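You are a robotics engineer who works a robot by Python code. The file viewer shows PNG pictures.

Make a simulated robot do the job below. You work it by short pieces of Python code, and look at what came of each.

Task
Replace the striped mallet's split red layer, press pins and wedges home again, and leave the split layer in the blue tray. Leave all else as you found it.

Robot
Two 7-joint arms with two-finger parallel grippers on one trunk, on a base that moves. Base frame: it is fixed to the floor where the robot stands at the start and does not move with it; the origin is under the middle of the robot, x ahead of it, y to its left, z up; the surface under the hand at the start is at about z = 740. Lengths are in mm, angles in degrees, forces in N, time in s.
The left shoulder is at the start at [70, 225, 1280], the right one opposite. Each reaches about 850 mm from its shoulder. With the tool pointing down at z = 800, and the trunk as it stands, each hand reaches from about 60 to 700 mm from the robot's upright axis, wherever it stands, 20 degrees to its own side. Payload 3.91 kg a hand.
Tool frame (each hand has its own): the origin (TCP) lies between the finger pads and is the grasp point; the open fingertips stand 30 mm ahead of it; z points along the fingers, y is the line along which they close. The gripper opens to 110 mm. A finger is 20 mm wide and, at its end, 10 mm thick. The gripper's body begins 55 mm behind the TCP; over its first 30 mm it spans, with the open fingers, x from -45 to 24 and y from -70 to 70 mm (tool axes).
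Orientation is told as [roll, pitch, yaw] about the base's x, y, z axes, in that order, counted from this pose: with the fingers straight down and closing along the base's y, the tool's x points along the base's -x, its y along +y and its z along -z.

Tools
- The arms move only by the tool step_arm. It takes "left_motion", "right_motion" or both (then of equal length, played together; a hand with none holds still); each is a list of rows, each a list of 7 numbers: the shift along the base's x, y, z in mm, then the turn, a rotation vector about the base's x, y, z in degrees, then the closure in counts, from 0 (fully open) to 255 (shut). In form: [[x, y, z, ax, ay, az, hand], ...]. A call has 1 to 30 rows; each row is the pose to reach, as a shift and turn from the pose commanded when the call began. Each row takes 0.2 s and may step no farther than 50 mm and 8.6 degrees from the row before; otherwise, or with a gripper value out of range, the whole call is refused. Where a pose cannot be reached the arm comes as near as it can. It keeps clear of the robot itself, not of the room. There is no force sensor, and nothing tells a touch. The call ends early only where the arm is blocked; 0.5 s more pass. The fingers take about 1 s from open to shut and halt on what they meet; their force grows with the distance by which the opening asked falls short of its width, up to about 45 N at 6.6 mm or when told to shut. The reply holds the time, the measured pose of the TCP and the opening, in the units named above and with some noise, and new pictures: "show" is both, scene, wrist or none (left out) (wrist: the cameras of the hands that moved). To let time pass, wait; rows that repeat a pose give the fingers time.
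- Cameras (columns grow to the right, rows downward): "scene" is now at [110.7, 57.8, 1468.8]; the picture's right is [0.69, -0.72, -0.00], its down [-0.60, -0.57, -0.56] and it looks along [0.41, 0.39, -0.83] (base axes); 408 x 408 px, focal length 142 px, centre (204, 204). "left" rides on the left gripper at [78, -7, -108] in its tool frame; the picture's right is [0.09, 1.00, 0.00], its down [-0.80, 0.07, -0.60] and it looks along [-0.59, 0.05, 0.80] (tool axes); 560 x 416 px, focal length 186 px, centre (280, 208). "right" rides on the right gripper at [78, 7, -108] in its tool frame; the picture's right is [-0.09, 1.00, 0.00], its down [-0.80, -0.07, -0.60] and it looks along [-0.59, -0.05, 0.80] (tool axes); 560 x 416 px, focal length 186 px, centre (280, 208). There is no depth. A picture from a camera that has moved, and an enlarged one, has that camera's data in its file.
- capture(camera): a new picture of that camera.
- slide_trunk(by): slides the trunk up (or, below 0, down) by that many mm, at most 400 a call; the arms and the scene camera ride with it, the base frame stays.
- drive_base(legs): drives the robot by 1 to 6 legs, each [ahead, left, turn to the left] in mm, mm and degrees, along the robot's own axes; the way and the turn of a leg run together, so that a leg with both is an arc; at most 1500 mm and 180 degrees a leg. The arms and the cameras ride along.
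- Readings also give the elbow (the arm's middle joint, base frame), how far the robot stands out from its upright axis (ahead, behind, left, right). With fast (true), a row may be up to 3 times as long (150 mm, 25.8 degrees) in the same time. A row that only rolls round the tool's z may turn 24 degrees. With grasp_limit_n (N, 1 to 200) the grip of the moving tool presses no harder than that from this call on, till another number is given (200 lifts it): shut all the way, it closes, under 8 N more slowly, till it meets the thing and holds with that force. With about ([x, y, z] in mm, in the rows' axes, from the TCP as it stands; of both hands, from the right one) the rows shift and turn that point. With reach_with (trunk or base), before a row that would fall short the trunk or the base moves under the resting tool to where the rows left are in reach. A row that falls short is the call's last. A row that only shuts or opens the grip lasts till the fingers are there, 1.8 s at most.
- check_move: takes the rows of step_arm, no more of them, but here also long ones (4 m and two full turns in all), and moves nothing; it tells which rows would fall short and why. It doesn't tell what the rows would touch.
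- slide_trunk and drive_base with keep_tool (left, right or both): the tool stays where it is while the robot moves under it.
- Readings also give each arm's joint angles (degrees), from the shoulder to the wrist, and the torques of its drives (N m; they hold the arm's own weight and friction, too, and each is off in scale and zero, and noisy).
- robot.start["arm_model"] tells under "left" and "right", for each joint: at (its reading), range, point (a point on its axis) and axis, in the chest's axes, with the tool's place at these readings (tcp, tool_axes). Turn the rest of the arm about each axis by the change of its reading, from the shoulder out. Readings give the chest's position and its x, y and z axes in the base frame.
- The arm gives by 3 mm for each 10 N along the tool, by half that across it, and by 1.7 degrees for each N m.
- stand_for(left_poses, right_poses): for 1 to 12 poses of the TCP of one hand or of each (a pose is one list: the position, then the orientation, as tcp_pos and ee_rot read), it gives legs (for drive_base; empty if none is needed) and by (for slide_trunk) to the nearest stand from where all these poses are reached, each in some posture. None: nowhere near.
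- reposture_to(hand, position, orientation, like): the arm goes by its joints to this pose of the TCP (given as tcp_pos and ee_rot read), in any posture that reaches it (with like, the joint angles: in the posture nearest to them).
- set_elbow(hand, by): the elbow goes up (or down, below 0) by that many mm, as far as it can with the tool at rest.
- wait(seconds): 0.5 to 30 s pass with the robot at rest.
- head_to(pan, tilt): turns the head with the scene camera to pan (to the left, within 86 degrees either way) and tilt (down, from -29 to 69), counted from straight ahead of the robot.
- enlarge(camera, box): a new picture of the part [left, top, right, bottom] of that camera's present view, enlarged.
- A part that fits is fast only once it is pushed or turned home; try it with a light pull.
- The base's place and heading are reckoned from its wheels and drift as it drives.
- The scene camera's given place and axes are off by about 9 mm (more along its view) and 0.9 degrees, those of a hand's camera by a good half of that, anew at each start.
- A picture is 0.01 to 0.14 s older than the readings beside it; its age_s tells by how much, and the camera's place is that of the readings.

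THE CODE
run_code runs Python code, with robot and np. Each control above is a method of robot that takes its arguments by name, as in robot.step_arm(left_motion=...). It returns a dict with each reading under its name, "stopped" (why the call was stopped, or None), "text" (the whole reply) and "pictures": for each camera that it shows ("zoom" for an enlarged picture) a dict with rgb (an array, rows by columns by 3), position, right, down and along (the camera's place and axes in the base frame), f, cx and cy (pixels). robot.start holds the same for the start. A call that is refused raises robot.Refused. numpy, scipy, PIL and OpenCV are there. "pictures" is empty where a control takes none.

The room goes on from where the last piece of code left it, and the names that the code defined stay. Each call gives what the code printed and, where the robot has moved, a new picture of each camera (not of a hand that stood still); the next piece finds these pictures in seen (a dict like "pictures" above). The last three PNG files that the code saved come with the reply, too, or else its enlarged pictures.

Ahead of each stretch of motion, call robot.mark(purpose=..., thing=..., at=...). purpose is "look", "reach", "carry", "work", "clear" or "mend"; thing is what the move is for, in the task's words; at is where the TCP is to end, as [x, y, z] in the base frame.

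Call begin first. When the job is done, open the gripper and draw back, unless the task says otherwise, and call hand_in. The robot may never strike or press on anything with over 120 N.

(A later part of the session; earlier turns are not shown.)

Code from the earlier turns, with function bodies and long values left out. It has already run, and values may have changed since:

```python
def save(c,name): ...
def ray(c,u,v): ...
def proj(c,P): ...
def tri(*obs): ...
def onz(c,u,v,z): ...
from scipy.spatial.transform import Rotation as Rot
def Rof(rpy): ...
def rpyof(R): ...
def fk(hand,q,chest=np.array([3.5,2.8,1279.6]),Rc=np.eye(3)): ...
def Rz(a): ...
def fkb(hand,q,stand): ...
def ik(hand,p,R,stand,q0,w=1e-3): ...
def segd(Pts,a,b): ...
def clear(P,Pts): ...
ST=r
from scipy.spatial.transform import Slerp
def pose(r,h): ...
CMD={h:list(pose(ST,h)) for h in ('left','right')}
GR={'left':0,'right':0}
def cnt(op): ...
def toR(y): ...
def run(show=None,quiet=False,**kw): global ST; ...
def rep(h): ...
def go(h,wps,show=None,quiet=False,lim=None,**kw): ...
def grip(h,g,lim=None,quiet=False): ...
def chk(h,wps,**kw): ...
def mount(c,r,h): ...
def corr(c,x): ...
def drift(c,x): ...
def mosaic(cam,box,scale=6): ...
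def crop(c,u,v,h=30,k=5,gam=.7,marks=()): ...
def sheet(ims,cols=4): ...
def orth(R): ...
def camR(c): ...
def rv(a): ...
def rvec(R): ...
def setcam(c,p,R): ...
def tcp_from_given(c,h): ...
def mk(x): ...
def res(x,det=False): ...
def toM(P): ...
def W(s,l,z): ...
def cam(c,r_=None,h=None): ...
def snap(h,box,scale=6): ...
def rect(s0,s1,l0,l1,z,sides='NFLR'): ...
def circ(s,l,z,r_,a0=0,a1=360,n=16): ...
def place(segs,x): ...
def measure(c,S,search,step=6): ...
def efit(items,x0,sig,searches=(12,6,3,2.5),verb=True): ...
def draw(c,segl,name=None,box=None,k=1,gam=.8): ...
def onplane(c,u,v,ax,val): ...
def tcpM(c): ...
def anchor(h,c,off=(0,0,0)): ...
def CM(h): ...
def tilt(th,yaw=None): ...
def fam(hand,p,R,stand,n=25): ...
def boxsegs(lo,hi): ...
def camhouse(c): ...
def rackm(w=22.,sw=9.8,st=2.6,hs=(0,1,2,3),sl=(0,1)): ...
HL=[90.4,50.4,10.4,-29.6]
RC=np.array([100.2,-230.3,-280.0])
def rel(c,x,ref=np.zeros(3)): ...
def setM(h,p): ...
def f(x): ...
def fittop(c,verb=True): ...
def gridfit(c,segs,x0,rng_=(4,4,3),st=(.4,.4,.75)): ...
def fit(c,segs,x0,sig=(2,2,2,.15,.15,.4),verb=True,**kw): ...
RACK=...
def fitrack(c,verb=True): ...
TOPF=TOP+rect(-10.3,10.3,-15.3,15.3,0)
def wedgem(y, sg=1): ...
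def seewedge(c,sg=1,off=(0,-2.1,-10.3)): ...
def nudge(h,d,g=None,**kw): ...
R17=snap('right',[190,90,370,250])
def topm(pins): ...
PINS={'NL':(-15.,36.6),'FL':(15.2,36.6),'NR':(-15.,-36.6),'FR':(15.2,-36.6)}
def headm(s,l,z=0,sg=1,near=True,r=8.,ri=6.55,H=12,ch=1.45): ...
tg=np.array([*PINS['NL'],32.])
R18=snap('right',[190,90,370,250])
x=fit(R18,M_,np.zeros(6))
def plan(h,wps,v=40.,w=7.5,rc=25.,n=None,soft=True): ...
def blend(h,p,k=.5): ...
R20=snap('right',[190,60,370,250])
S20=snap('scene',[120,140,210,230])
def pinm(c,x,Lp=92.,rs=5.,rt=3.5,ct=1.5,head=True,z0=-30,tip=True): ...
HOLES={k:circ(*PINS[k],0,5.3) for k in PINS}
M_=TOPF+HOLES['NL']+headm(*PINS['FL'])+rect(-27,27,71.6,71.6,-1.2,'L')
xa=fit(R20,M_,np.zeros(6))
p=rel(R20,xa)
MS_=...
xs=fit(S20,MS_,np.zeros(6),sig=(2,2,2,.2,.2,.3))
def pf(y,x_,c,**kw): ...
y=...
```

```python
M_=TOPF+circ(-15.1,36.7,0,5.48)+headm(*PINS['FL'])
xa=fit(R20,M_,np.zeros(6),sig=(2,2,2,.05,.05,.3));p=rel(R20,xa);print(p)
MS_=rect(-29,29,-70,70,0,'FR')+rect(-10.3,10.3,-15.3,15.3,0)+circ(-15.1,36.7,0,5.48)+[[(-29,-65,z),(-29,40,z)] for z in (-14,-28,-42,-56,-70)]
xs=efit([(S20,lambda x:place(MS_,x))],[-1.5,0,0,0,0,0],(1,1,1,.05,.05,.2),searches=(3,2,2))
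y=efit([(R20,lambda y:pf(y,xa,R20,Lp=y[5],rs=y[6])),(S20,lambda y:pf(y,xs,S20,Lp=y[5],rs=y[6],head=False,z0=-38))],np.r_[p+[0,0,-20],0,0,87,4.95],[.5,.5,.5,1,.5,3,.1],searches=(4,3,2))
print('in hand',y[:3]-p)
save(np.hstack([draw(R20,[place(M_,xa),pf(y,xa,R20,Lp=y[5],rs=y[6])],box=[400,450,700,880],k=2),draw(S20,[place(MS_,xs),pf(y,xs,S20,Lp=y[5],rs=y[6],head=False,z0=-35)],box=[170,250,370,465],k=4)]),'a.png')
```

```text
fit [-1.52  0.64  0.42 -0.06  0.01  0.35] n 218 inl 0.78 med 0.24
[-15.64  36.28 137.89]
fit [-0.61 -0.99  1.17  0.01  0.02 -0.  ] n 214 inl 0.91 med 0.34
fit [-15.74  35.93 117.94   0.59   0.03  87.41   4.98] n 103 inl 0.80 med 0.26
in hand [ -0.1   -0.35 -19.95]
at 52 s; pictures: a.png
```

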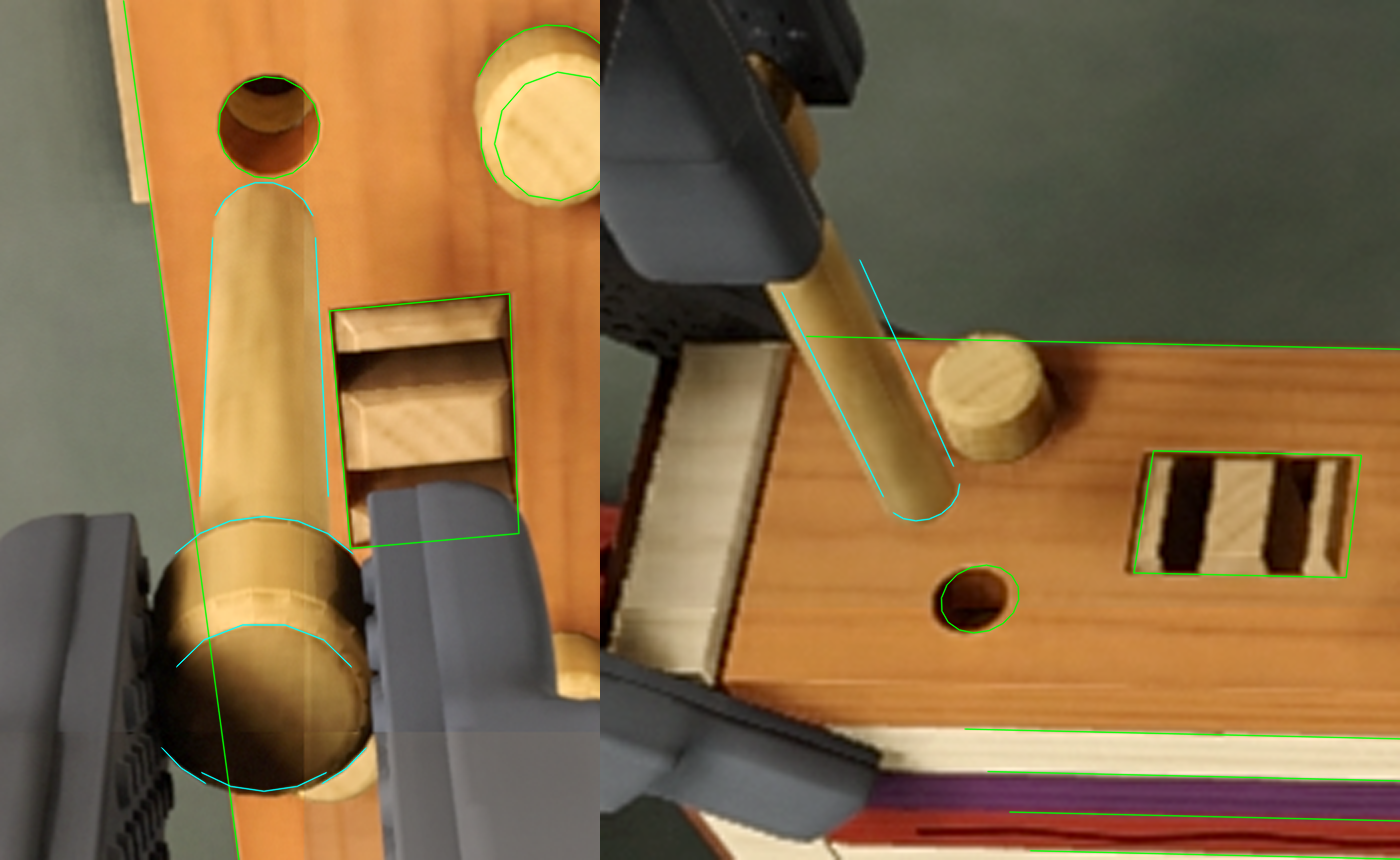

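```python
MS_=rect(-29,29,-60,60,0,'F')+rect(-10.3,10.3,-15.3,15.3,0)+circ(-15.1,36.7,0,5.48)+[[(-29,-65,z),(-29,40,z)] for z in (-14,-28,-42,-56,-70)]
xs=efit([(S20,lambda x:place(MS_,x))],[-.8,.3,1.1,0,0,0],(1,1,1,.05,.05,.2),searches=(2,2))
y=efit([(R20,lambda y:pf(y,xa,R20,Lp=y[5],rs=y[6])),(S20,lambda y:pf(y,xs+np.r_[0,y[7],0,0,0,0],S20,Lp=y[5],rs=y[6],head=False,z0=-42))],np.r_[p+[0,0,-20],0,0,89.5,4.98,.8],[.5,.5,.5,1,.5,3,.1,.7],searches=(3,2,2))
print('in hand',y[:3]-p)
save(np.hstack([draw(R20,[place(M_,xa),pf(y,xa,R20,Lp=y[5],rs=y[6])],box=[400,450,700,880],k=2),draw(S20,[place(MS_,xs),pf(y,xs+np.r_[0,y[7],0,0,0,0],S20,Lp=y[5],rs=y[6],head=False,z0=-35)],box=[170,250,370,465],k=4)]),'a.png')
```

```text
fit [-0.28  0.44  0.51 -0.    0.02  0.02] n 197 inl 0.95 med 0.29
fit [-15.75  35.79 117.72   0.33   0.05  88.53   5.     0.39] n 102 inl 0.94 med 0.21
in hand [ -0.11  -0.48 -20.17]
at 52 s; pictures: a.png
```

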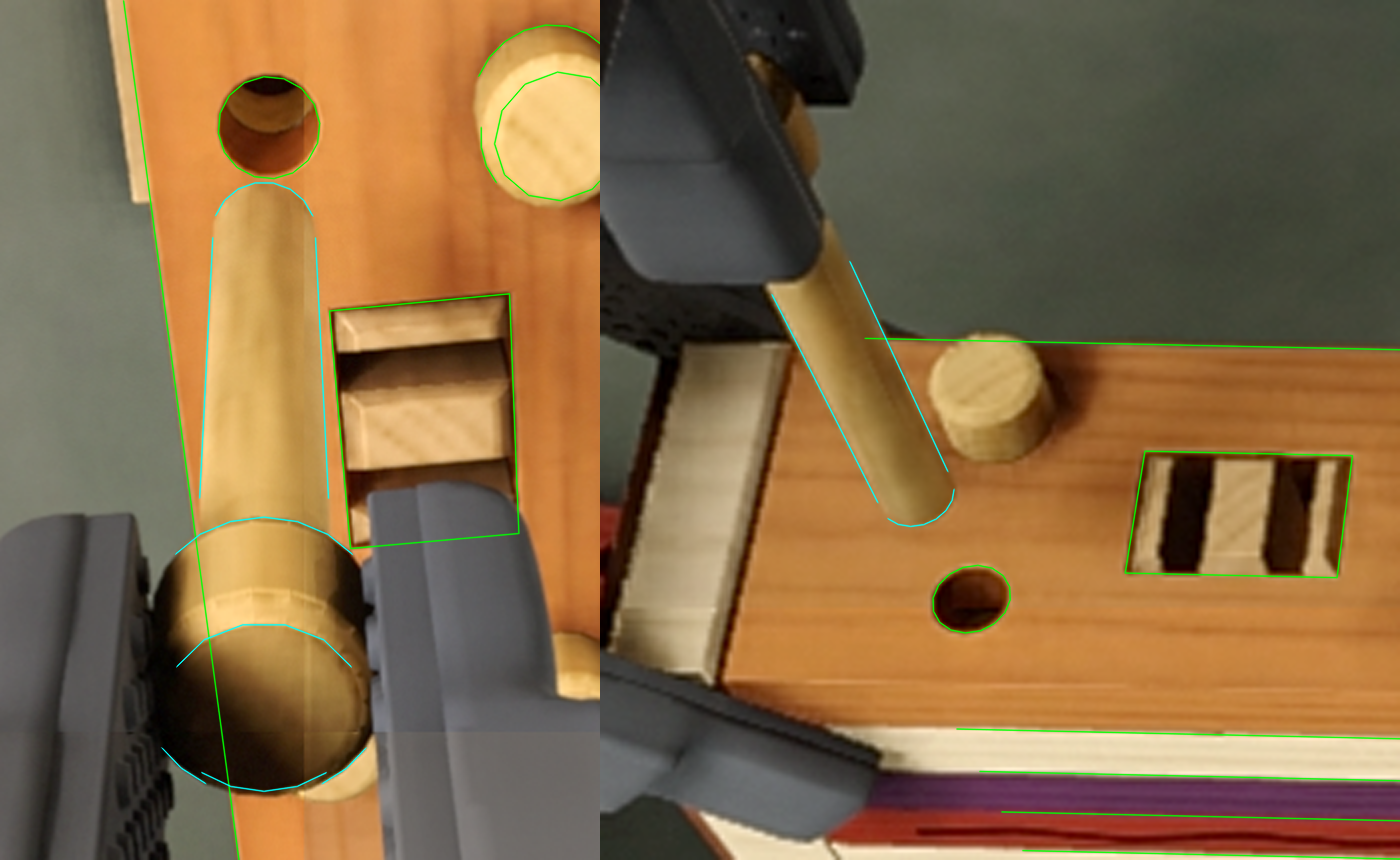

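```python
LP=88.5
def seepin(c,off=(0,0,-20),lean=0.,verb=True,wide=False):
    t=tcpM(c)[0];y0=np.r_[t+off,lean,0]
    if wide:
        best=None
        for dl in np.arange(-3,3.1,1.):
          for ln in np.arange(-3,3.1,1.):
            S=pinm(c,y0+[0,dl,0,ln,0],Lp=LP);m=measure(c,S,3)
            if len(m)==0: continue
            U=proj(c,S)[m[:,0].astype(int)];d=U[:,1]-U[:,0];d/=np.linalg.norm(d,axis=1)[:,None];e=m[:,1:]-U[:,0]
            sc=np.exp(-((e[:,1]*d[:,0]-e[:,0]*d[:,1])/2.5)**2)[m[:,0]>=2].sum()
            if best is None or sc>best[0]: best=(sc,dl,ln)
        y0=y0+[0,best[1],0,best[2],0]
    y=efit([(c,lambda y:pinm(c,y,Lp=LP))],y0,[.5,1,.7,1.5,.5],searches=(6,4,2.5,2),verb=verb)
    tip=y[:3]+rv([y[3],y[4],0])@[0,0,-LP]
    print('pin top',y[:3]-t,'lean',y[3:],'tip',tip-t);return y,tip
def to_rack(i):
    q=CM('right');tg=np.array([RC[0]+.1,RC[1]+HL[i],-280+108.7+6])
    robot.mark(purpose='carry',thing="pin to the rack",at=W(tg[0],tg[1],tg[2]-29).tolist())
    go('right',[(W(tg[0]-15,tg[1]+20,q[2]+3),None,None),(W(tg[0],tg[1],-70),None,None),(W(*tg),None,None)],v=42,rc=[50,30])
    c=snap('right',[215,40,345,215]);x=fitrack(c);p=rel(c,x,RC);print('tcp err',p-tg)
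    y,tip=seepin(c,wide=True);e=tip-(x[:3]+[0,HL[i],0]);print('tip - hole',e)
    draw(c,[place(RACK,x),pinm(c,y,Lp=LP)],'a.png',box=[200,450,600,1050])
    return c,p,tg,e
blend('right',p,.3)
c,p,tg,e=to_rack(3)
```

```text
right t 55.8 pos [534.1  43.  887.2] rot [-0.1, 0.0, -73.5] err [-1.98  0.64  2.36] open 14.4 
   q [99.3, 31.4, -127.6, 98.4, -56.5, 3.2, -113.6] tau [17.11, 1.74, 7.25, -1.53, -0.03, 0.24, -0.14] chest [43.8, 61.7, 1278.9]
fit [  99.31 -229.83 -279.27    0.35   -0.04    0.04] n 170 inl 0.89 med 0.18
tcp err [-0.54  0.36  0.94]
fit [  98.73 -259.77 -184.1     0.36    0.04] n 84 inl 0.93 med 0.20
pin top [ -0.14  -0.7  -20.48] lean [0.36 0.04] tip [  -0.19   -0.15 -108.98]
tip - hole [-0.64  0.21  6.67]
at 56 s; pictures: scene, right, a.png
```

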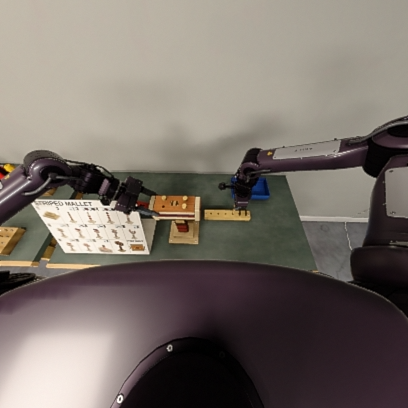

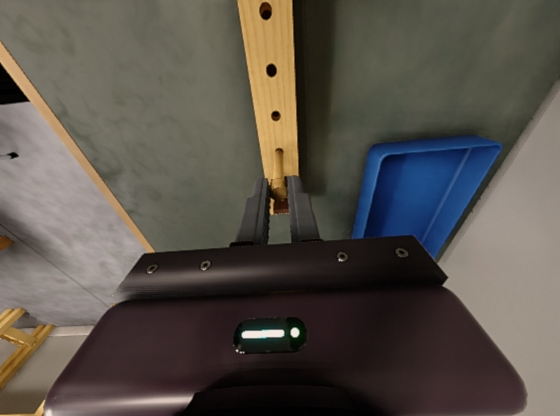

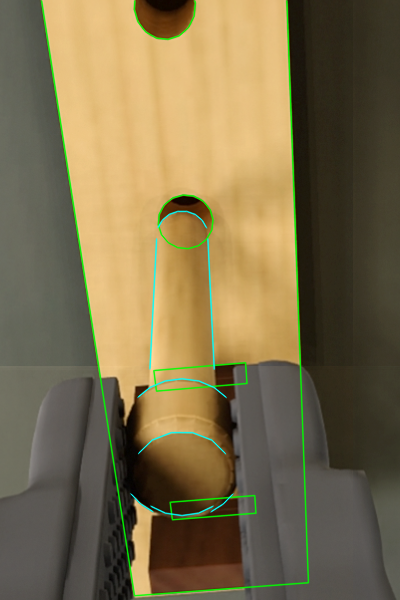

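```python
def into_rack(i,p,tg,e,k=.6):
    d=(p-tg);inh=e-d-[0,0,6]   # part of the error that is the pin's place in the hand
    blend('right',p,k)
    t2=tg-inh
    go('right',[(W(t2[0],t2[1],t2[2]-3),None,None),(W(t2[0],t2[1],t2[2]-6-23),None,None)],n=7,rc=1)
    c=snap('right',[215,40,345,215]);x=fitrack(c);p=rel(c,x,RC);print('tcp err',p-CM('right'))
    t=tcpM(c)[0]
    y=efit([(c,lambda y:pinm(c,y,Lp=LP-25,tip=False))],np.r_[t+[0,-.5,-20.3],0,0],[.5,1,.7,1.5,.5],searches=(6,4,2.5,2));print('pin top',y[:3]-t,y[3:],'above rack',y[2]-x[2])
    draw(c,[place(RACK,x),pinm(c,y,Lp=LP-25,tip=False)],'a.png',box=[200,450,600,1050])
    return c,p,y[2]-x[2]
c,p,hh=into_rack(3,p,tg,e)
```

```text
right t 57.6 pos [535.6  41.6 857.8] rot [-0.1, 0.0, -73.6] err [-0.53 -0.93  1.69] open 14.4 
   q [93.1, 31.0, -125.6, 94.2, -55.8, 0.2, -116.5] tau [17.6, 1.6, 7.2, -0.96, 0.01, 0.22, -0.13] chest [44.7, 62.2, 1279.5]
fit [  99.53 -230.58 -279.47    0.05   -0.02    0.02] n 161 inl 0.88 med 0.20
tcp err [ 0.15 -0.61  0.63]
fit [  99.71 -261.32 -213.27    0.69   -0.05] n 61 inl 0.92 med 0.23
pin top [ -0.16  -0.68 -20.4 ] [ 0.69 -0.05] above rack 66.20558756379688
at 58 s; pictures: scene, right, a.png
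```

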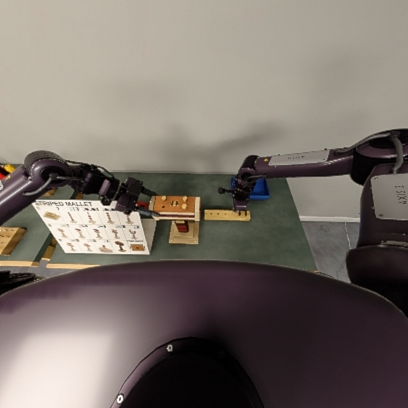

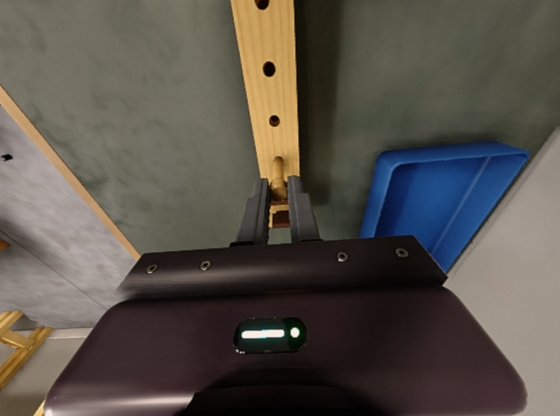

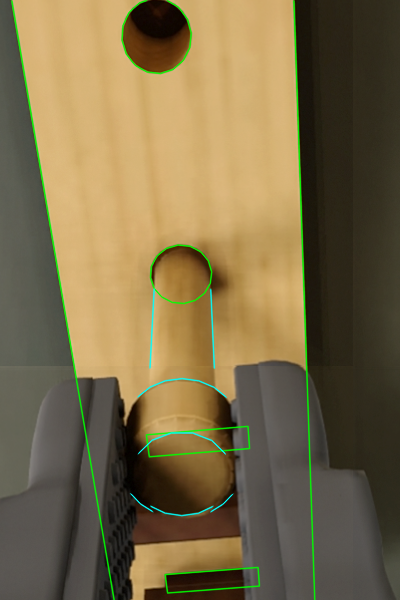

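```python
def to_pin(k,left,op,z):
    q=CM('right')
    robot.mark(purpose='clear',thing="pin in the rack",at=W(q[0],q[1],q[2]+40).tolist())
    grip('right',cnt(28),quiet=True)
    tg=np.array([*PINS[k],z])
    robot.mark(purpose='reach',thing="next pin",at=W(tg[0],tg[1],32).tolist())
    go('right',[(W(q[0],q[1],-110),None,None),(W(70,-180,80),None,None),(W(tg[0],tg[1],80),None,cnt(op)),(W(*tg),None,None)],v=[42,42,42,25],rc=[30,40,20])
    return seetop(left,tg)
HOLES={k:circ(*PINS[k],0,5.48) for k in PINS}
def seetop(left,tg):
    c=snap('right',[190,45,370,250])
    M_=TOPF+rect(-27,27,71.6,71.6,-1.2,'L')+sum([headm(*PINS[j]) if j in left else HOLES[j] for j in PINS],[])
    x=fit(c,M_,np.zeros(6),sig=(2,2,2,.05,.05,.3));p=rel(c,x);print(p,'err',p-tg)
    draw(c,[place(M_,x)],'a.png',box=[150,100,950,1200],k=.8)
    return c,p,tg
blend('right',p,.5)
c,p,tg=to_pin('FL',['FL','NR','FR'],28,34)
```

```text
right t 62.2 pos [ 370.4  302.5 1085. ] rot [-0.2, -0.1, -73.6] err [ 0.06 -0.02  0.86] open 28.4 
   q [120.1, -10.8, -106.2, 87.8, -68.8, 30.3, -78.7] tau [14.21, 7.05, 6.97, -4.47, 0.16, 0.06, -0.13] chest [43.9, 63.2, 1279.5]
fit [-0.69  0.06 -0.07  0.07 -0.06  0.31] n 290 inl 0.69 med 0.56
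[15.5  36.28 34.71] err [ 0.3  -0.32  0.71]
at 62 s; pictures: scene, right, a.png
```

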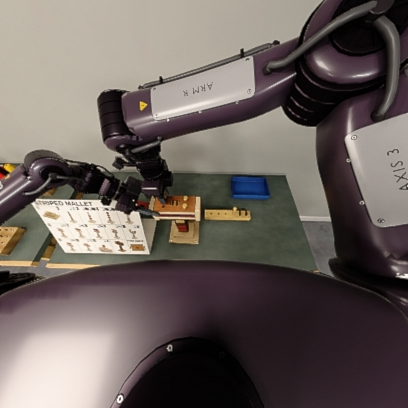

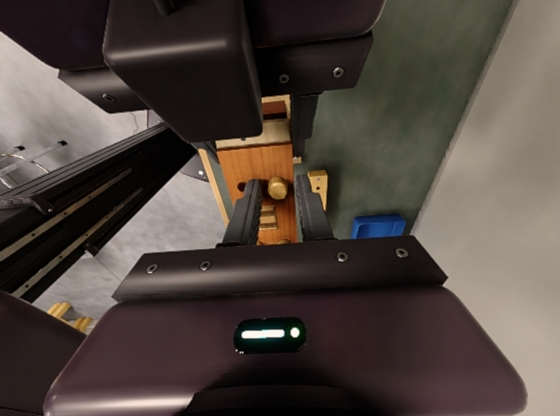

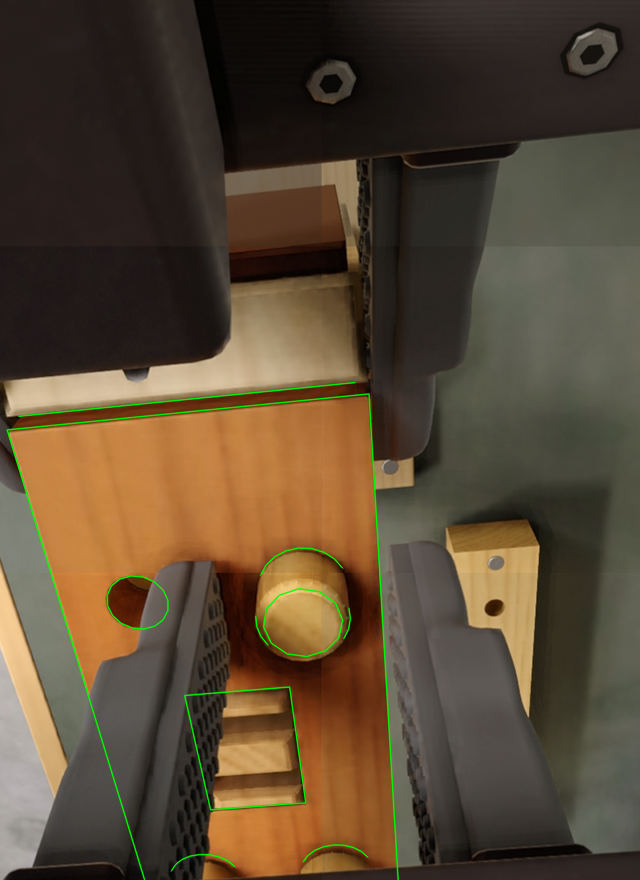

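```python
def pull_pin(k,p):
    blend('right',p,.6);tg=np.array([*PINS[k],32.])
    robot.mark(purpose='work',thing="pull out the pin",at=W(tg[0],tg[1],135).tolist())
    go('right',[(W(*tg),None,cnt(20))],n=2,quiet=True);grip('right',255)
    go('right',[(W(tg[0],tg[1],50),None,None),(W(tg[0],tg[1],135),None,None)],v=[6,20],soft=False)
    c=snap('right',[230,120,330,220]);y,tip=seepin(c,wide=True)
    return abs(y[2]-tcpM(c)[0][2]+20)<2.5 and ST['right_opening']>13
if pull_pin('FL',p): c,p,tg,e=to_rack(2)
```

```text
right t 64.0 pos [ 368.9  301.9 1082.2] rot [-0.2, -0.1, -73.6] err [-1.44 -0.62  0.06] open 14.3 
   q [119.8, -10.9, -106.4, 87.9, -68.6, 29.9, -78.6] tau [13.41, 7.2, 6.39, -4.05, -0.1, 0.25, -0.16] chest [43.7, 63.2, 1279.5]
right t 66.2 pos [ 371.   304.  1187.6] rot [-0.1, 0.1, -73.6] err [0.66 1.48 2.46] open 14.3 
   q [133.9, -10.3, -103.9, 83.6, -71.7, 45.2, -82.7] tau [12.64, 9.6, 5.88, -6.02, 0.15, 0.04, -0.14] chest [43.4, 63.2, 1279.4]
fit [ 15.69  37.   116.14   2.82  -0.17] n 84 inl 0.65 med 0.44
pin top [ -0.08  -1.43 -20.89] lean [ 2.82 -0.17] tip [   0.18    2.93 -109.29]
right t 69.9 pos [524.8  81.  886.9] rot [-0.1, 0.0, -73.6] err [0.07 0.29 2.06] open 14.3 
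   q [99.9, 23.9, -128.8, 96.1, -54.4, 5.6, -108.1] tau [17.73, 1.38, 7.07, -1.87, 0.17, 0.05, -0.2] chest [44.5, 62.6, 1281.8]
fit [  99.07 -230.46 -280.46    0.16   -0.03    0.03] n 156 inl 0.88 med 0.19
tcp err [ 1.59 -0.01  2.11]
fit [ 100.61 -220.5  -183.86   -0.38   -0.1 ] n 80 inl 0.89 med 0.22
pin top [ -0.15  -0.43 -20.21] lean [-0.38 -0.1 ] tip [   0.01   -1.02 -108.71]
tip - hole [ 1.7  -1.02  8.1 ]
at 70 s; pictures: scene, right, a.png
```

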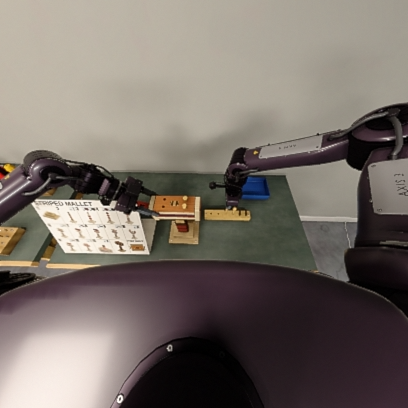

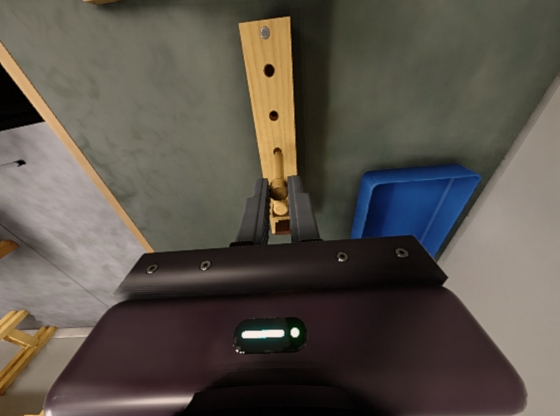

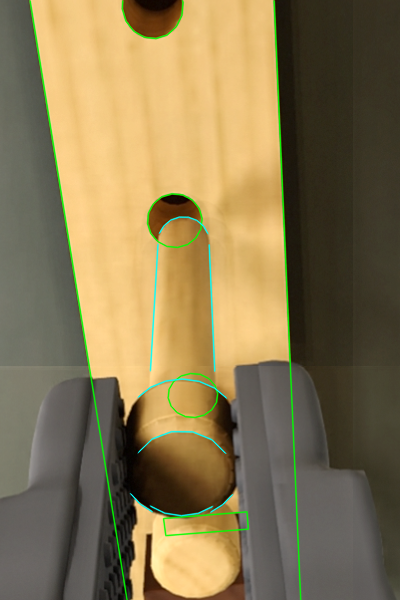

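```python
c,p,hh=into_rack(2,p,tg,e,k=.75)
```

```text
right t 71.6 pos [524.2  81.1 856.8] rot [-0.1, 0.0, -73.6] err [-0.14 -0.56  0.95] open 14.3 
   q [93.8, 23.7, -126.9, 92.6, -54.3, 2.0, -110.6] tau [17.18, 0.95, 7.02, -1.59, 0.05, 0.23, -0.21] chest [44.5, 62.6, 1282.3]
fit [  99.15 -230.93 -278.93    0.12   -0.04    0.06] n 150 inl 0.93 med 0.18
tcp err [-0.5   0.07 -0.3 ]
fit [  98.46 -220.02 -213.96   -0.18   -0.1 ] n 57 inl 0.93 med 0.20
pin top [ -0.18  -0.58 -20.44] [-0.18 -0.1 ] above rack 64.97068996086892
at 72 s; pictures: scene, right, a.png
```

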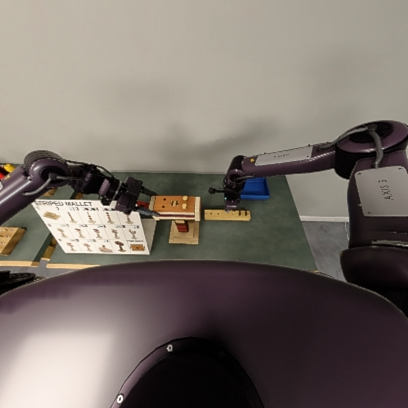

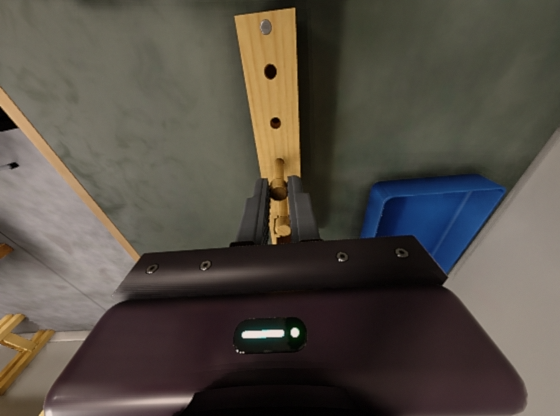

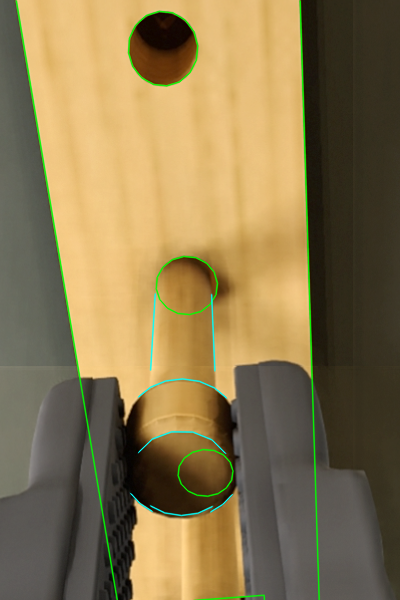

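```python
blend('right',p,.5)
c,p,tg=to_pin('NR',['NR','FR'],20,47)
```

```text
right t 75.9 pos [ 359.2  223.4 1093.9] rot [0.0, 0.3, -73.7] err [-2.96 -0.36 -3.24] open 20.2 
   q [123.3, 3.5, -104.6, 108.4, -67.0, 27.2, -72.4] tau [13.19, 5.37, 6.92, -4.81, 0.16, 0.07, -0.16] chest [43.5, 62.7, 1278.8]
fit [-1.83  0.42  0.05 -0.14  0.04  0.43] n 390 inl 0.62 med 0.62
[-15.99 -36.62  43.64] err [-0.99 -0.02 -3.36]
at 76 s; pictures: scene, right, a.png
```

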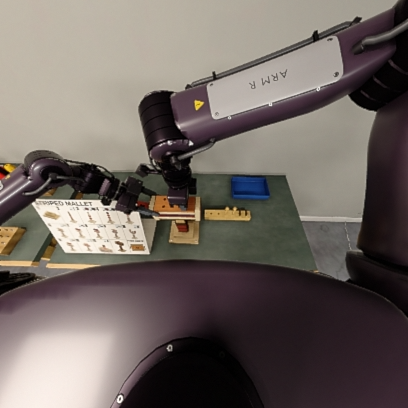

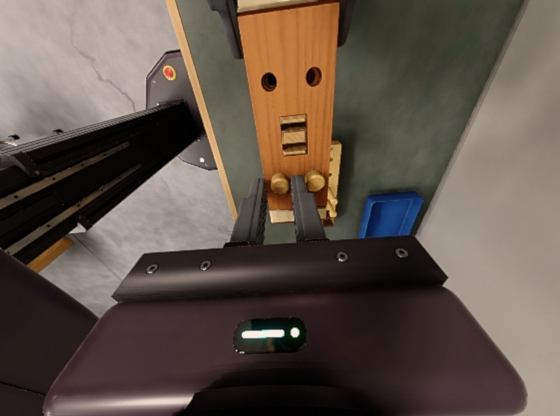

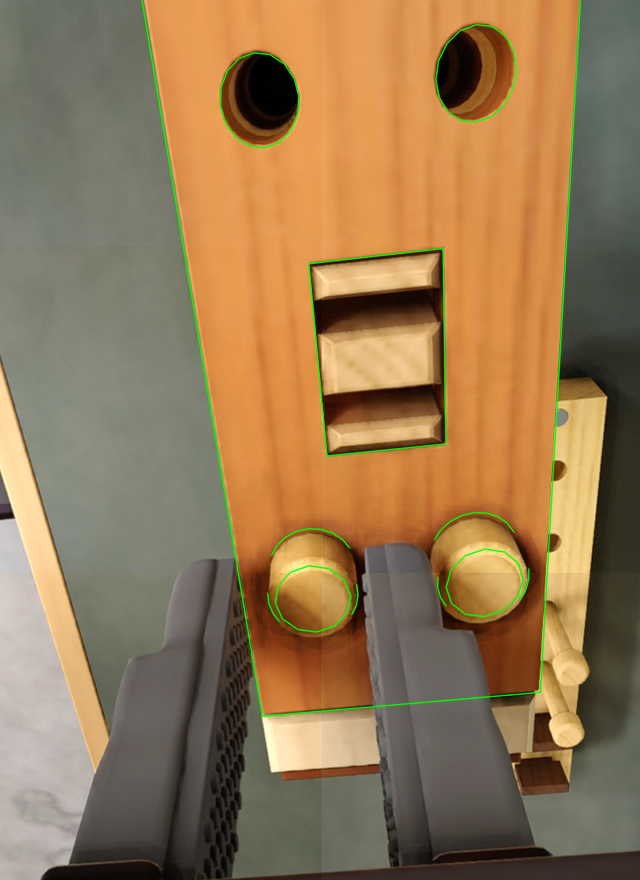

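```python
PINS['NR']=(-15.,-37.0);PINS['FR']=(15.2,-37.0)
blend('right',p,.6);tg=np.array([*PINS['NR'],32.3])
go('right',[(W(tg[0],tg[1],44.5),None,None),(W(*tg),None,None)],n=5,rc=.5)
c,p,tg=seetop(['NR','FR'],tg)
def pull_pin(k,p,adj=True):
    blend('right',p,.6);tg=np.array([*PINS[k],32.])
    robot.mark(purpose='work',thing="pull out the pin",at=W(tg[0],tg[1],135).tolist())
    if adj: go('right',[(W(*tg),None,cnt(20))],n=2,quiet=True)
    grip('right',255)
    go('right',[(W(tg[0],tg[1],50),None,None),(W(tg[0],tg[1],135),None,None)],v=[6,20],soft=False)
    c=snap('right',[230,120,330,220]);y,tip=seepin(c,off=(0,-.5,-20.3))
    return abs(y[2]-tcpM(c)[0][2]+20)<2.5 and ST['right_opening']>13
if np.abs(p-tg).max()<1.5:
    if pull_pin('NR',p,adj=False): c,p,tg,e=to_rack(1)
```

```text
right t 77.0 pos [ 360.   223.7 1081.7] rot [0.0, 0.3, -73.7] err [-2.27  0.32 -0.74] open 20.3 
   q [122.0, 3.1, -105.6, 108.7, -66.2, 25.5, -72.1] tau [13.58, 5.92, 6.85, -4.0, 0.02, 0.07, -0.21] chest [43.5, 62.8, 1278.9]
fit [-1.23  0.59  0.2  -0.11  0.08  0.42] n 366 inl 0.66 med 0.52
[-16.6  -36.58  31.3 ] err [-1.6   0.42 -1.  ]
at 77 s; pictures: scene, right, a.png
```

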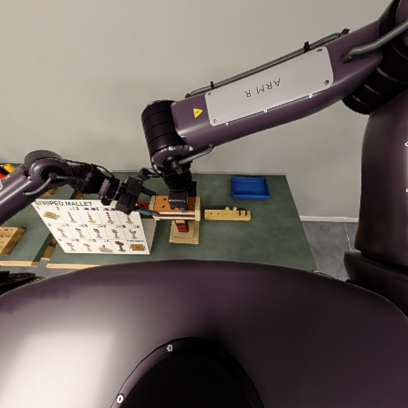

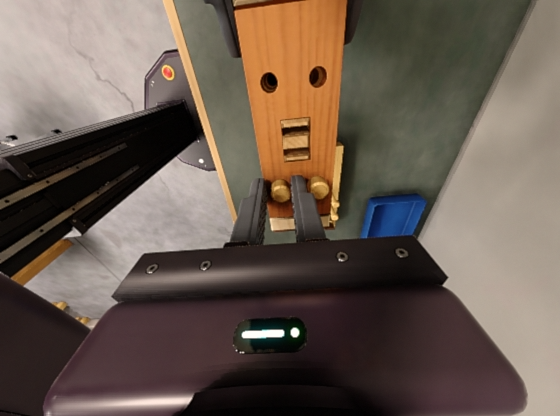

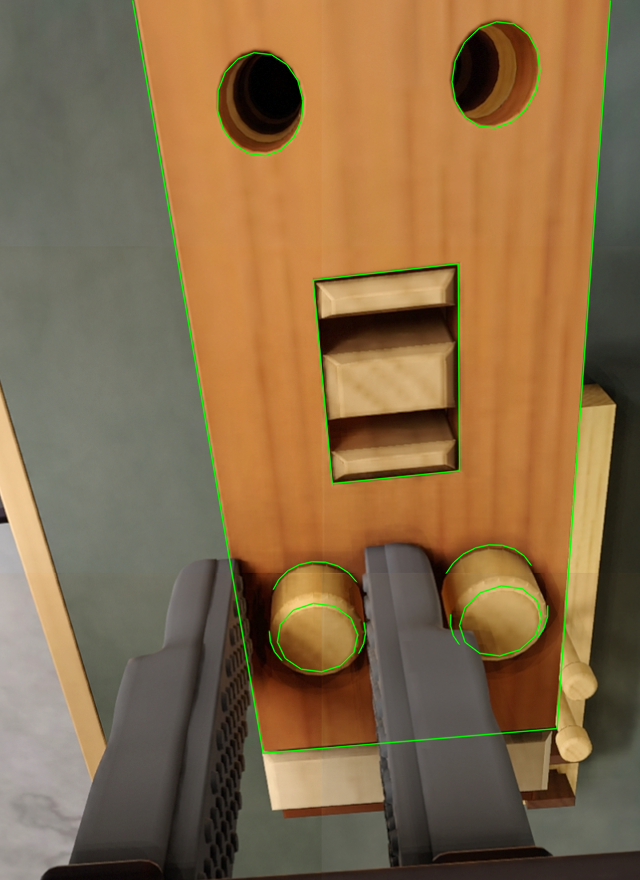

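```python
def pull_pin(k,p,kk=.7):
    blend('right',p,kk);tg=np.array([*PINS[k],32.])
    robot.mark(purpose='work',thing="pull out the pin",at=W(tg[0],tg[1],135).tolist())
    go('right',[(W(*tg),None,255)],n=1,quiet=True)
    grip('right',255)
    go('right',[(W(tg[0],tg[1],50),None,None),(W(tg[0],tg[1],135),None,None)],v=[6,20],soft=False)
    c=snap('right',[230,120,330,220]);y,tip=seepin(c,off=(0,-.5,-20.3))
    return abs(y[2]-tcpM(c)[0][2]+20)<2.5 and ST['right_opening']>13
if pull_pin('NR',p): c,p,tg,e=to_rack(1)
```

```text
right t 78.0 pos [ 361.9  223.  1081.4] rot [-0.1, 0.2, -73.8] err [-0.37 -0.38 -0.74] open 14.2 
   q [121.9, 3.0, -105.7, 108.3, -66.2, 25.7, -72.4] tau [13.08, 5.12, 6.63, -3.99, 0.14, 0.03, -0.18] chest [43.4, 62.7, 1278.8]
right t 80.3 pos [ 362.1  225.  1189.1] rot [-0.1, 0.2, -73.7] err [-0.17  1.62  3.96] open 14.2 
   q [136.1, 5.1, -101.5, 104.4, -69.6, 42.3, -76.2] tau [12.9, 6.35, 6.42, -6.32, 0.0, 0.21, -0.22] chest [43.5, 62.6, 1279.2]
fit [-14.89 -37.15 118.57   0.09   0.03] n 84 inl 0.95 med 0.21
pin top [ -0.12  -1.31 -20.05] lean [0.09 0.03] tip [  -0.17   -1.16 -108.55]
right t 83.8 pos [513.1 119.  889.4] rot [0.0, 0.0, -73.7] err [-0.28 -0.07  4.56] open 14.2 
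   q [99.9, 17.2, -128.1, 93.8, -54.2, 7.1, -103.2] tau [17.01, 2.36, 6.99, -2.33, 0.18, 0.05, -0.21] chest [44.0, 63.2, 1278.3]
fit [  99.28 -230.06 -278.86    0.17   -0.02   -0.05] n 149 inl 0.95 med 0.08
tcp err [0.99 0.29 3.35]
fit [ 100.16 -181.69 -182.51   -1.97   -0.01] n 69 inl 0.71 med 0.33
pin top [ -0.21  -2.31 -21.71] lean [-1.97 -0.01] tip [  -0.2    -5.36 -110.16]
tip - hole [ 0.89 -5.07  7.9 ]
at 84 s; pictures: scene, right, a.png
```

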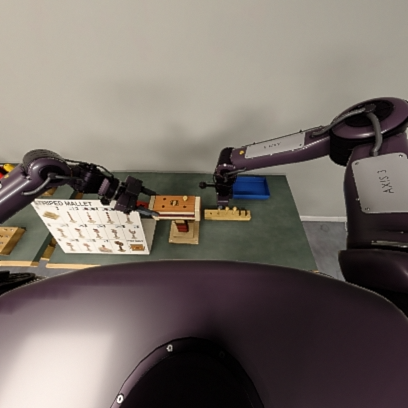

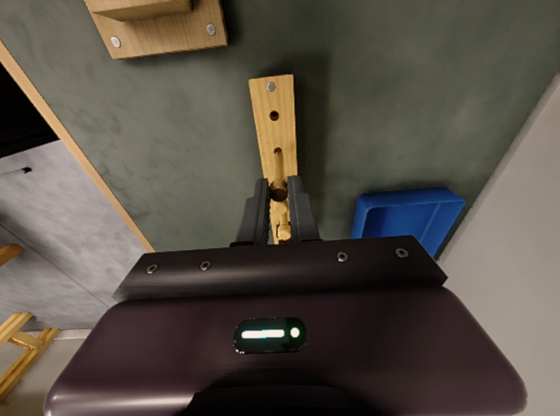

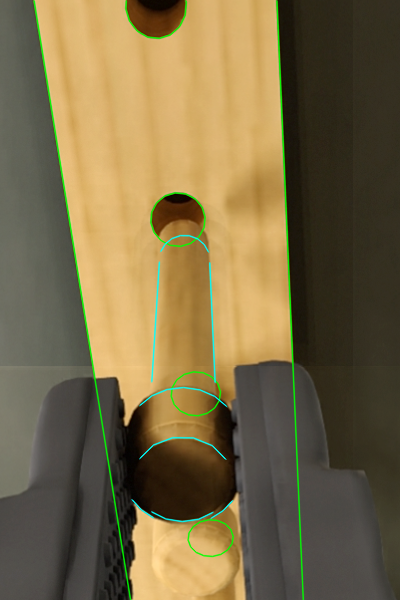

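```python
x=fitrack(c);y,tip=seepin(c,off=(-.12,-1.31,-20.05),lean=.09);e=tip-(x[:3]+[0,HL[1],0]);print(e)
if abs(e[1]+.9)<.8: c,p,hh=into_rack(1,p,tg,e,k=.7)
```

```text
fit [  99.28 -230.06 -278.86    0.17   -0.02   -0.05] n 149 inl 0.95 med 0.08
fit [ 100.24 -180.95 -181.24    0.01    0.  ] n 79 inl 0.90 med 0.23
pin top [ -0.13  -1.58 -20.43] lean [0.01 0.  ] tip [  -0.14   -1.57 -108.93]
[ 0.95 -1.28  9.12]
right t 85.6 pos [512.2 120.7 857.7] rot [0.0, 0.1, -73.7] err [-0.77  0.12  1.63] open 14.2 
   q [95.7, 15.6, -129.5, 90.2, -51.7, 5.3, -104.3] tau [17.48, 2.27, 6.57, -1.9, 0.23, -0.09, -0.18] chest [43.9, 63.1, 1278.3]
fit [  98.7  -230.44 -279.02    0.04   -0.02   -0.03] n 138 inl 0.93 med 0.08
tcp err [ 0.54 -0.14  0.48]
fit [  99.24 -180.16 -213.05    0.34   -0.13] n 62 inl 1.00 med 0.23
pin top [ -0.14  -1.54 -20.44] [ 0.34 -0.13] above rack 65.9677184702752
at 86 s; pictures: scene, right, a.png
```

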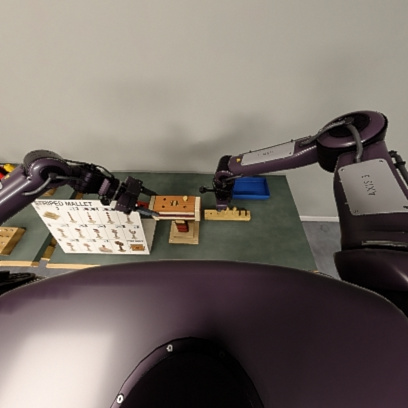

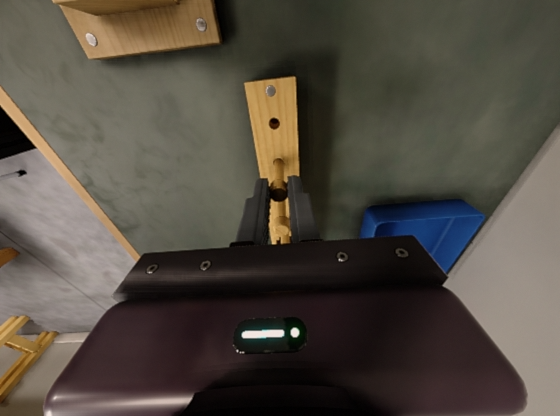

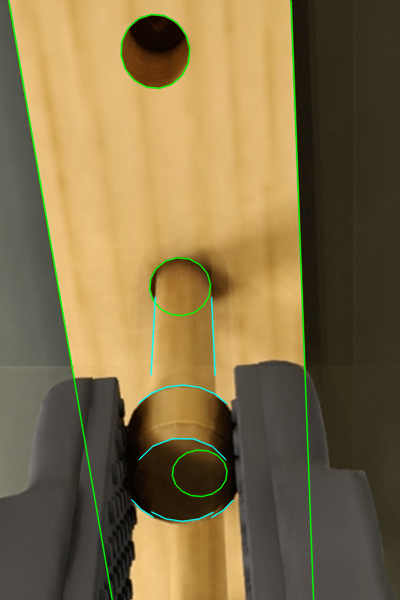

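```python
blend('right',p,.5);setM('right',CM('right')-[0,0,1.5])
c,p,tg=to_pin('FR',['FR'],28,34.5)
```

```text
right t 89.8 pos [ 389.1  232.2 1083.2] rot [-0.1, 0.1, -73.7] err [-2.13  0.25 -1.44] open 28.2 
   q [121.7, 2.7, -108.0, 102.9, -66.5, 27.1, -77.8] tau [14.33, 5.39, 7.17, -4.27, 0.15, 0.06, -0.13] chest [43.5, 62.8, 1280.3]
fit [-2.13  0.12  0.91 -0.04 -0.08  0.14] n 326 inl 0.62 med 0.52
[ 15.5  -37.23  32.52] err [ 0.3  -0.23 -1.98]
at 90 s; pictures: scene, right, a.png
```

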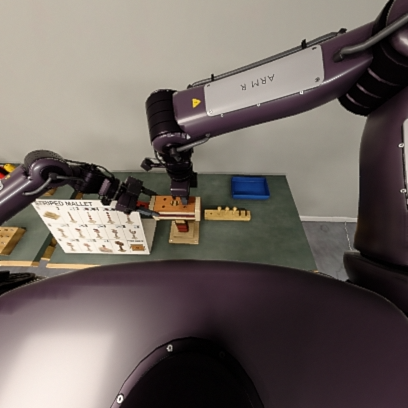

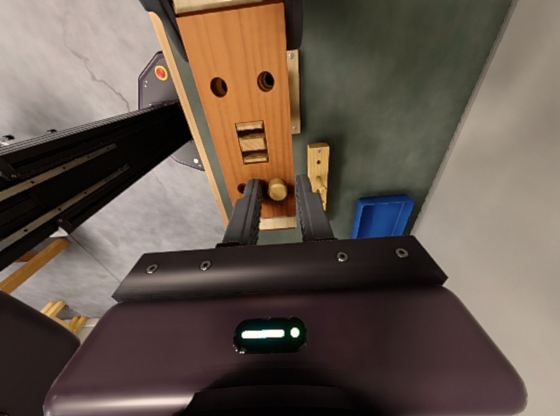

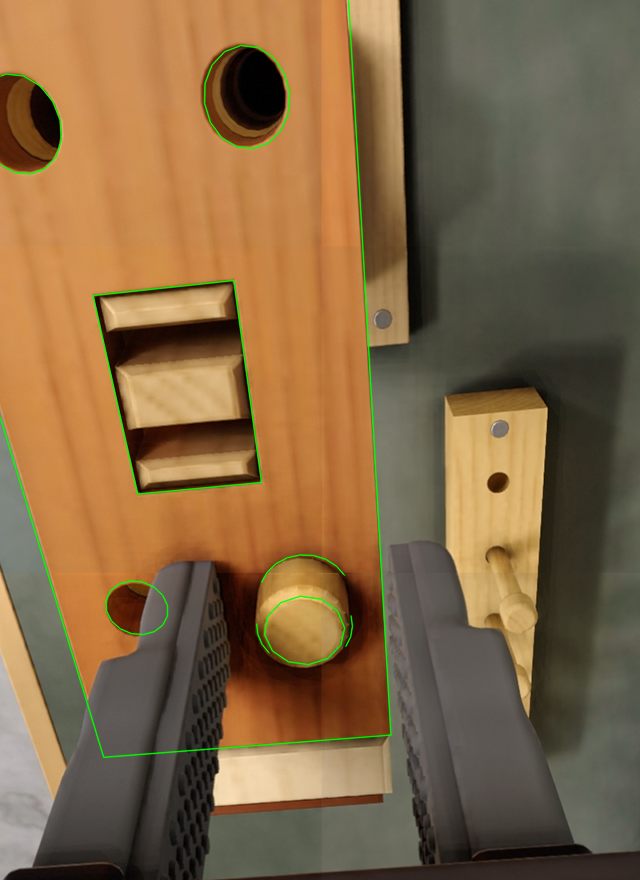

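```python
def to_rack(i,y0):
    q=CM('right');tg=np.array([RC[0]+.1,RC[1]+HL[i],-280+108.7+6])
    robot.mark(purpose='carry',thing="pin to the rack",at=W(tg[0],tg[1],tg[2]-29).tolist())
    setM('right',q+[0,0,2]);q=CM('right')
    go('right',[(W(tg[0],tg[1],q[2]+3),None,None),(W(*tg),None,None)],v=42,rc=[50])
    c=snap('right',[215,40,345,215]);x=fitrack(c);p=rel(c,x,RC);print('tcp err',p-tg)
    y,tip=seepin(c,off=y0[:3],lean=y0[3]);e=tip-(x[:3]+[0,HL[i],0]);print('tip - hole',e)
    draw(c,[place(RACK,x),pinm(c,y,Lp=LP)],'a.png',box=[200,450,600,1050])
    return c,p,tg,e
if pull_pin('FR',p):
    c,p,tg,e=to_rack(0,[0,-.8,-20.3,0])
    draw(snap('scene',[160,130,270,240]),[],'b.png')
```

```text
right t 90.8 pos [ 390.1  231.  1083.3] rot [-0.1, 0.0, -73.7] err [-1.13 -0.95  1.16] open 14.4 
   q [121.7, 2.8, -108.1, 103.0, -66.4, 27.1, -77.9] tau [14.43, 5.92, 7.08, -4.58, 0.06, 0.1, -0.17] chest [43.5, 62.8, 1280.3]
right t 93.0 pos [ 390.3  230.9 1187.3] rot [-0.1, 0.1, -73.7] err [-0.93 -1.05  2.16] open 0.0 
   q [135.8, 4.0, -105.2, 99.7, -69.5, 42.9, -81.3] tau [13.31, 7.07, 5.97, -6.29, 0.01, 0.22, -0.21] chest [43.2, 62.6, 1279.9]
fit [ 14.61 -38.2  116.11   0.86  -0.03] n 46 inl 0.54 med 0.90
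pin top [  0.61  -0.57 -20.48] lean [ 0.86 -0.03] tip [   0.65    0.76 -108.97]
at 93 s; pictures: scene, right, 527_zoom.png, 528_zoom.png, 529_zoom.png
```

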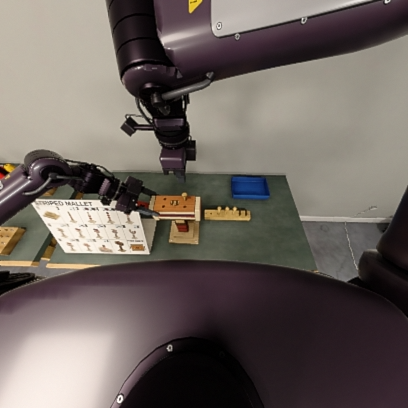

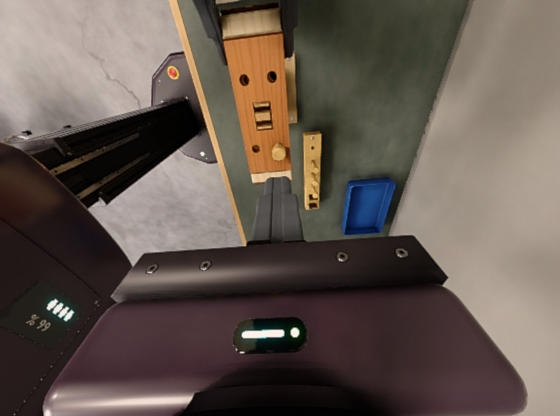

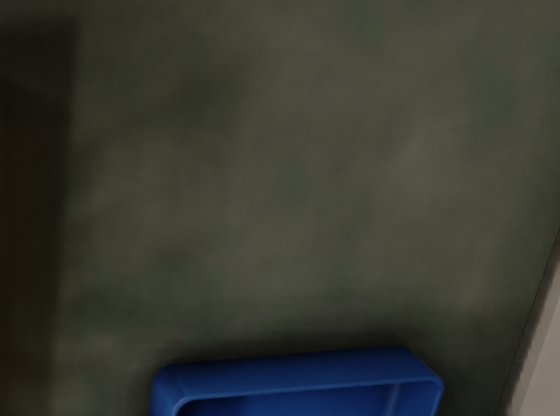

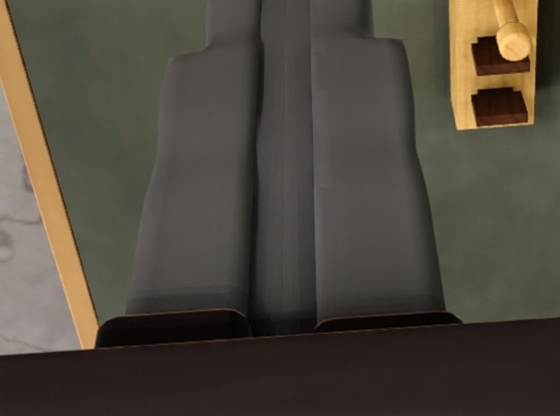

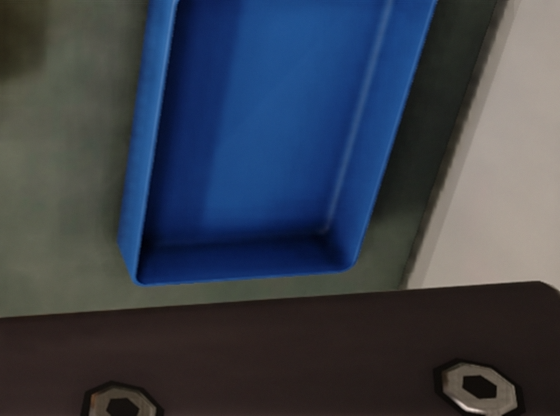

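```python
c=snap('right',[200,10,340,200]);S=snap('scene',[125,165,215,245])
M_=TOPF+sum([HOLES[j] for j in ('NL','FL','NR')],[])
x=fit(c,M_,np.zeros(6),sig=(3,3,3,2,1,1));print(rel(c,x))
draw(c,[place(M_,x)],'a.png',box=[50,0,800,1140]);draw(S,[],'b.png',k=2)
Lc=snap('left',[190,20,370,240]);draw(Lc,[],'c.png',k=.7)
rep('left')
```

```text
fit [-1.05 -0.09  1.02 -1.19  0.47  0.11] n 302 inl 0.86 med 0.19
[ 15.05 -37.53 135.58]
left t 93.0 pos [ 341.9  340.5 1044.5] rot [0.0, -47.9, -73.7] err [-0.99 -1.24  0.36] open 57.7 
   q [21.2, 75.6, -23.1, 124.0, -65.5, 25.1, 42.8] tau [8.7, 12.84, 6.52, 2.45, 0.91, 0.6, -0.05] chest [43.2, 62.6, 1279.9]
at 93 s; pictures: a.png, b.png, c.png
```

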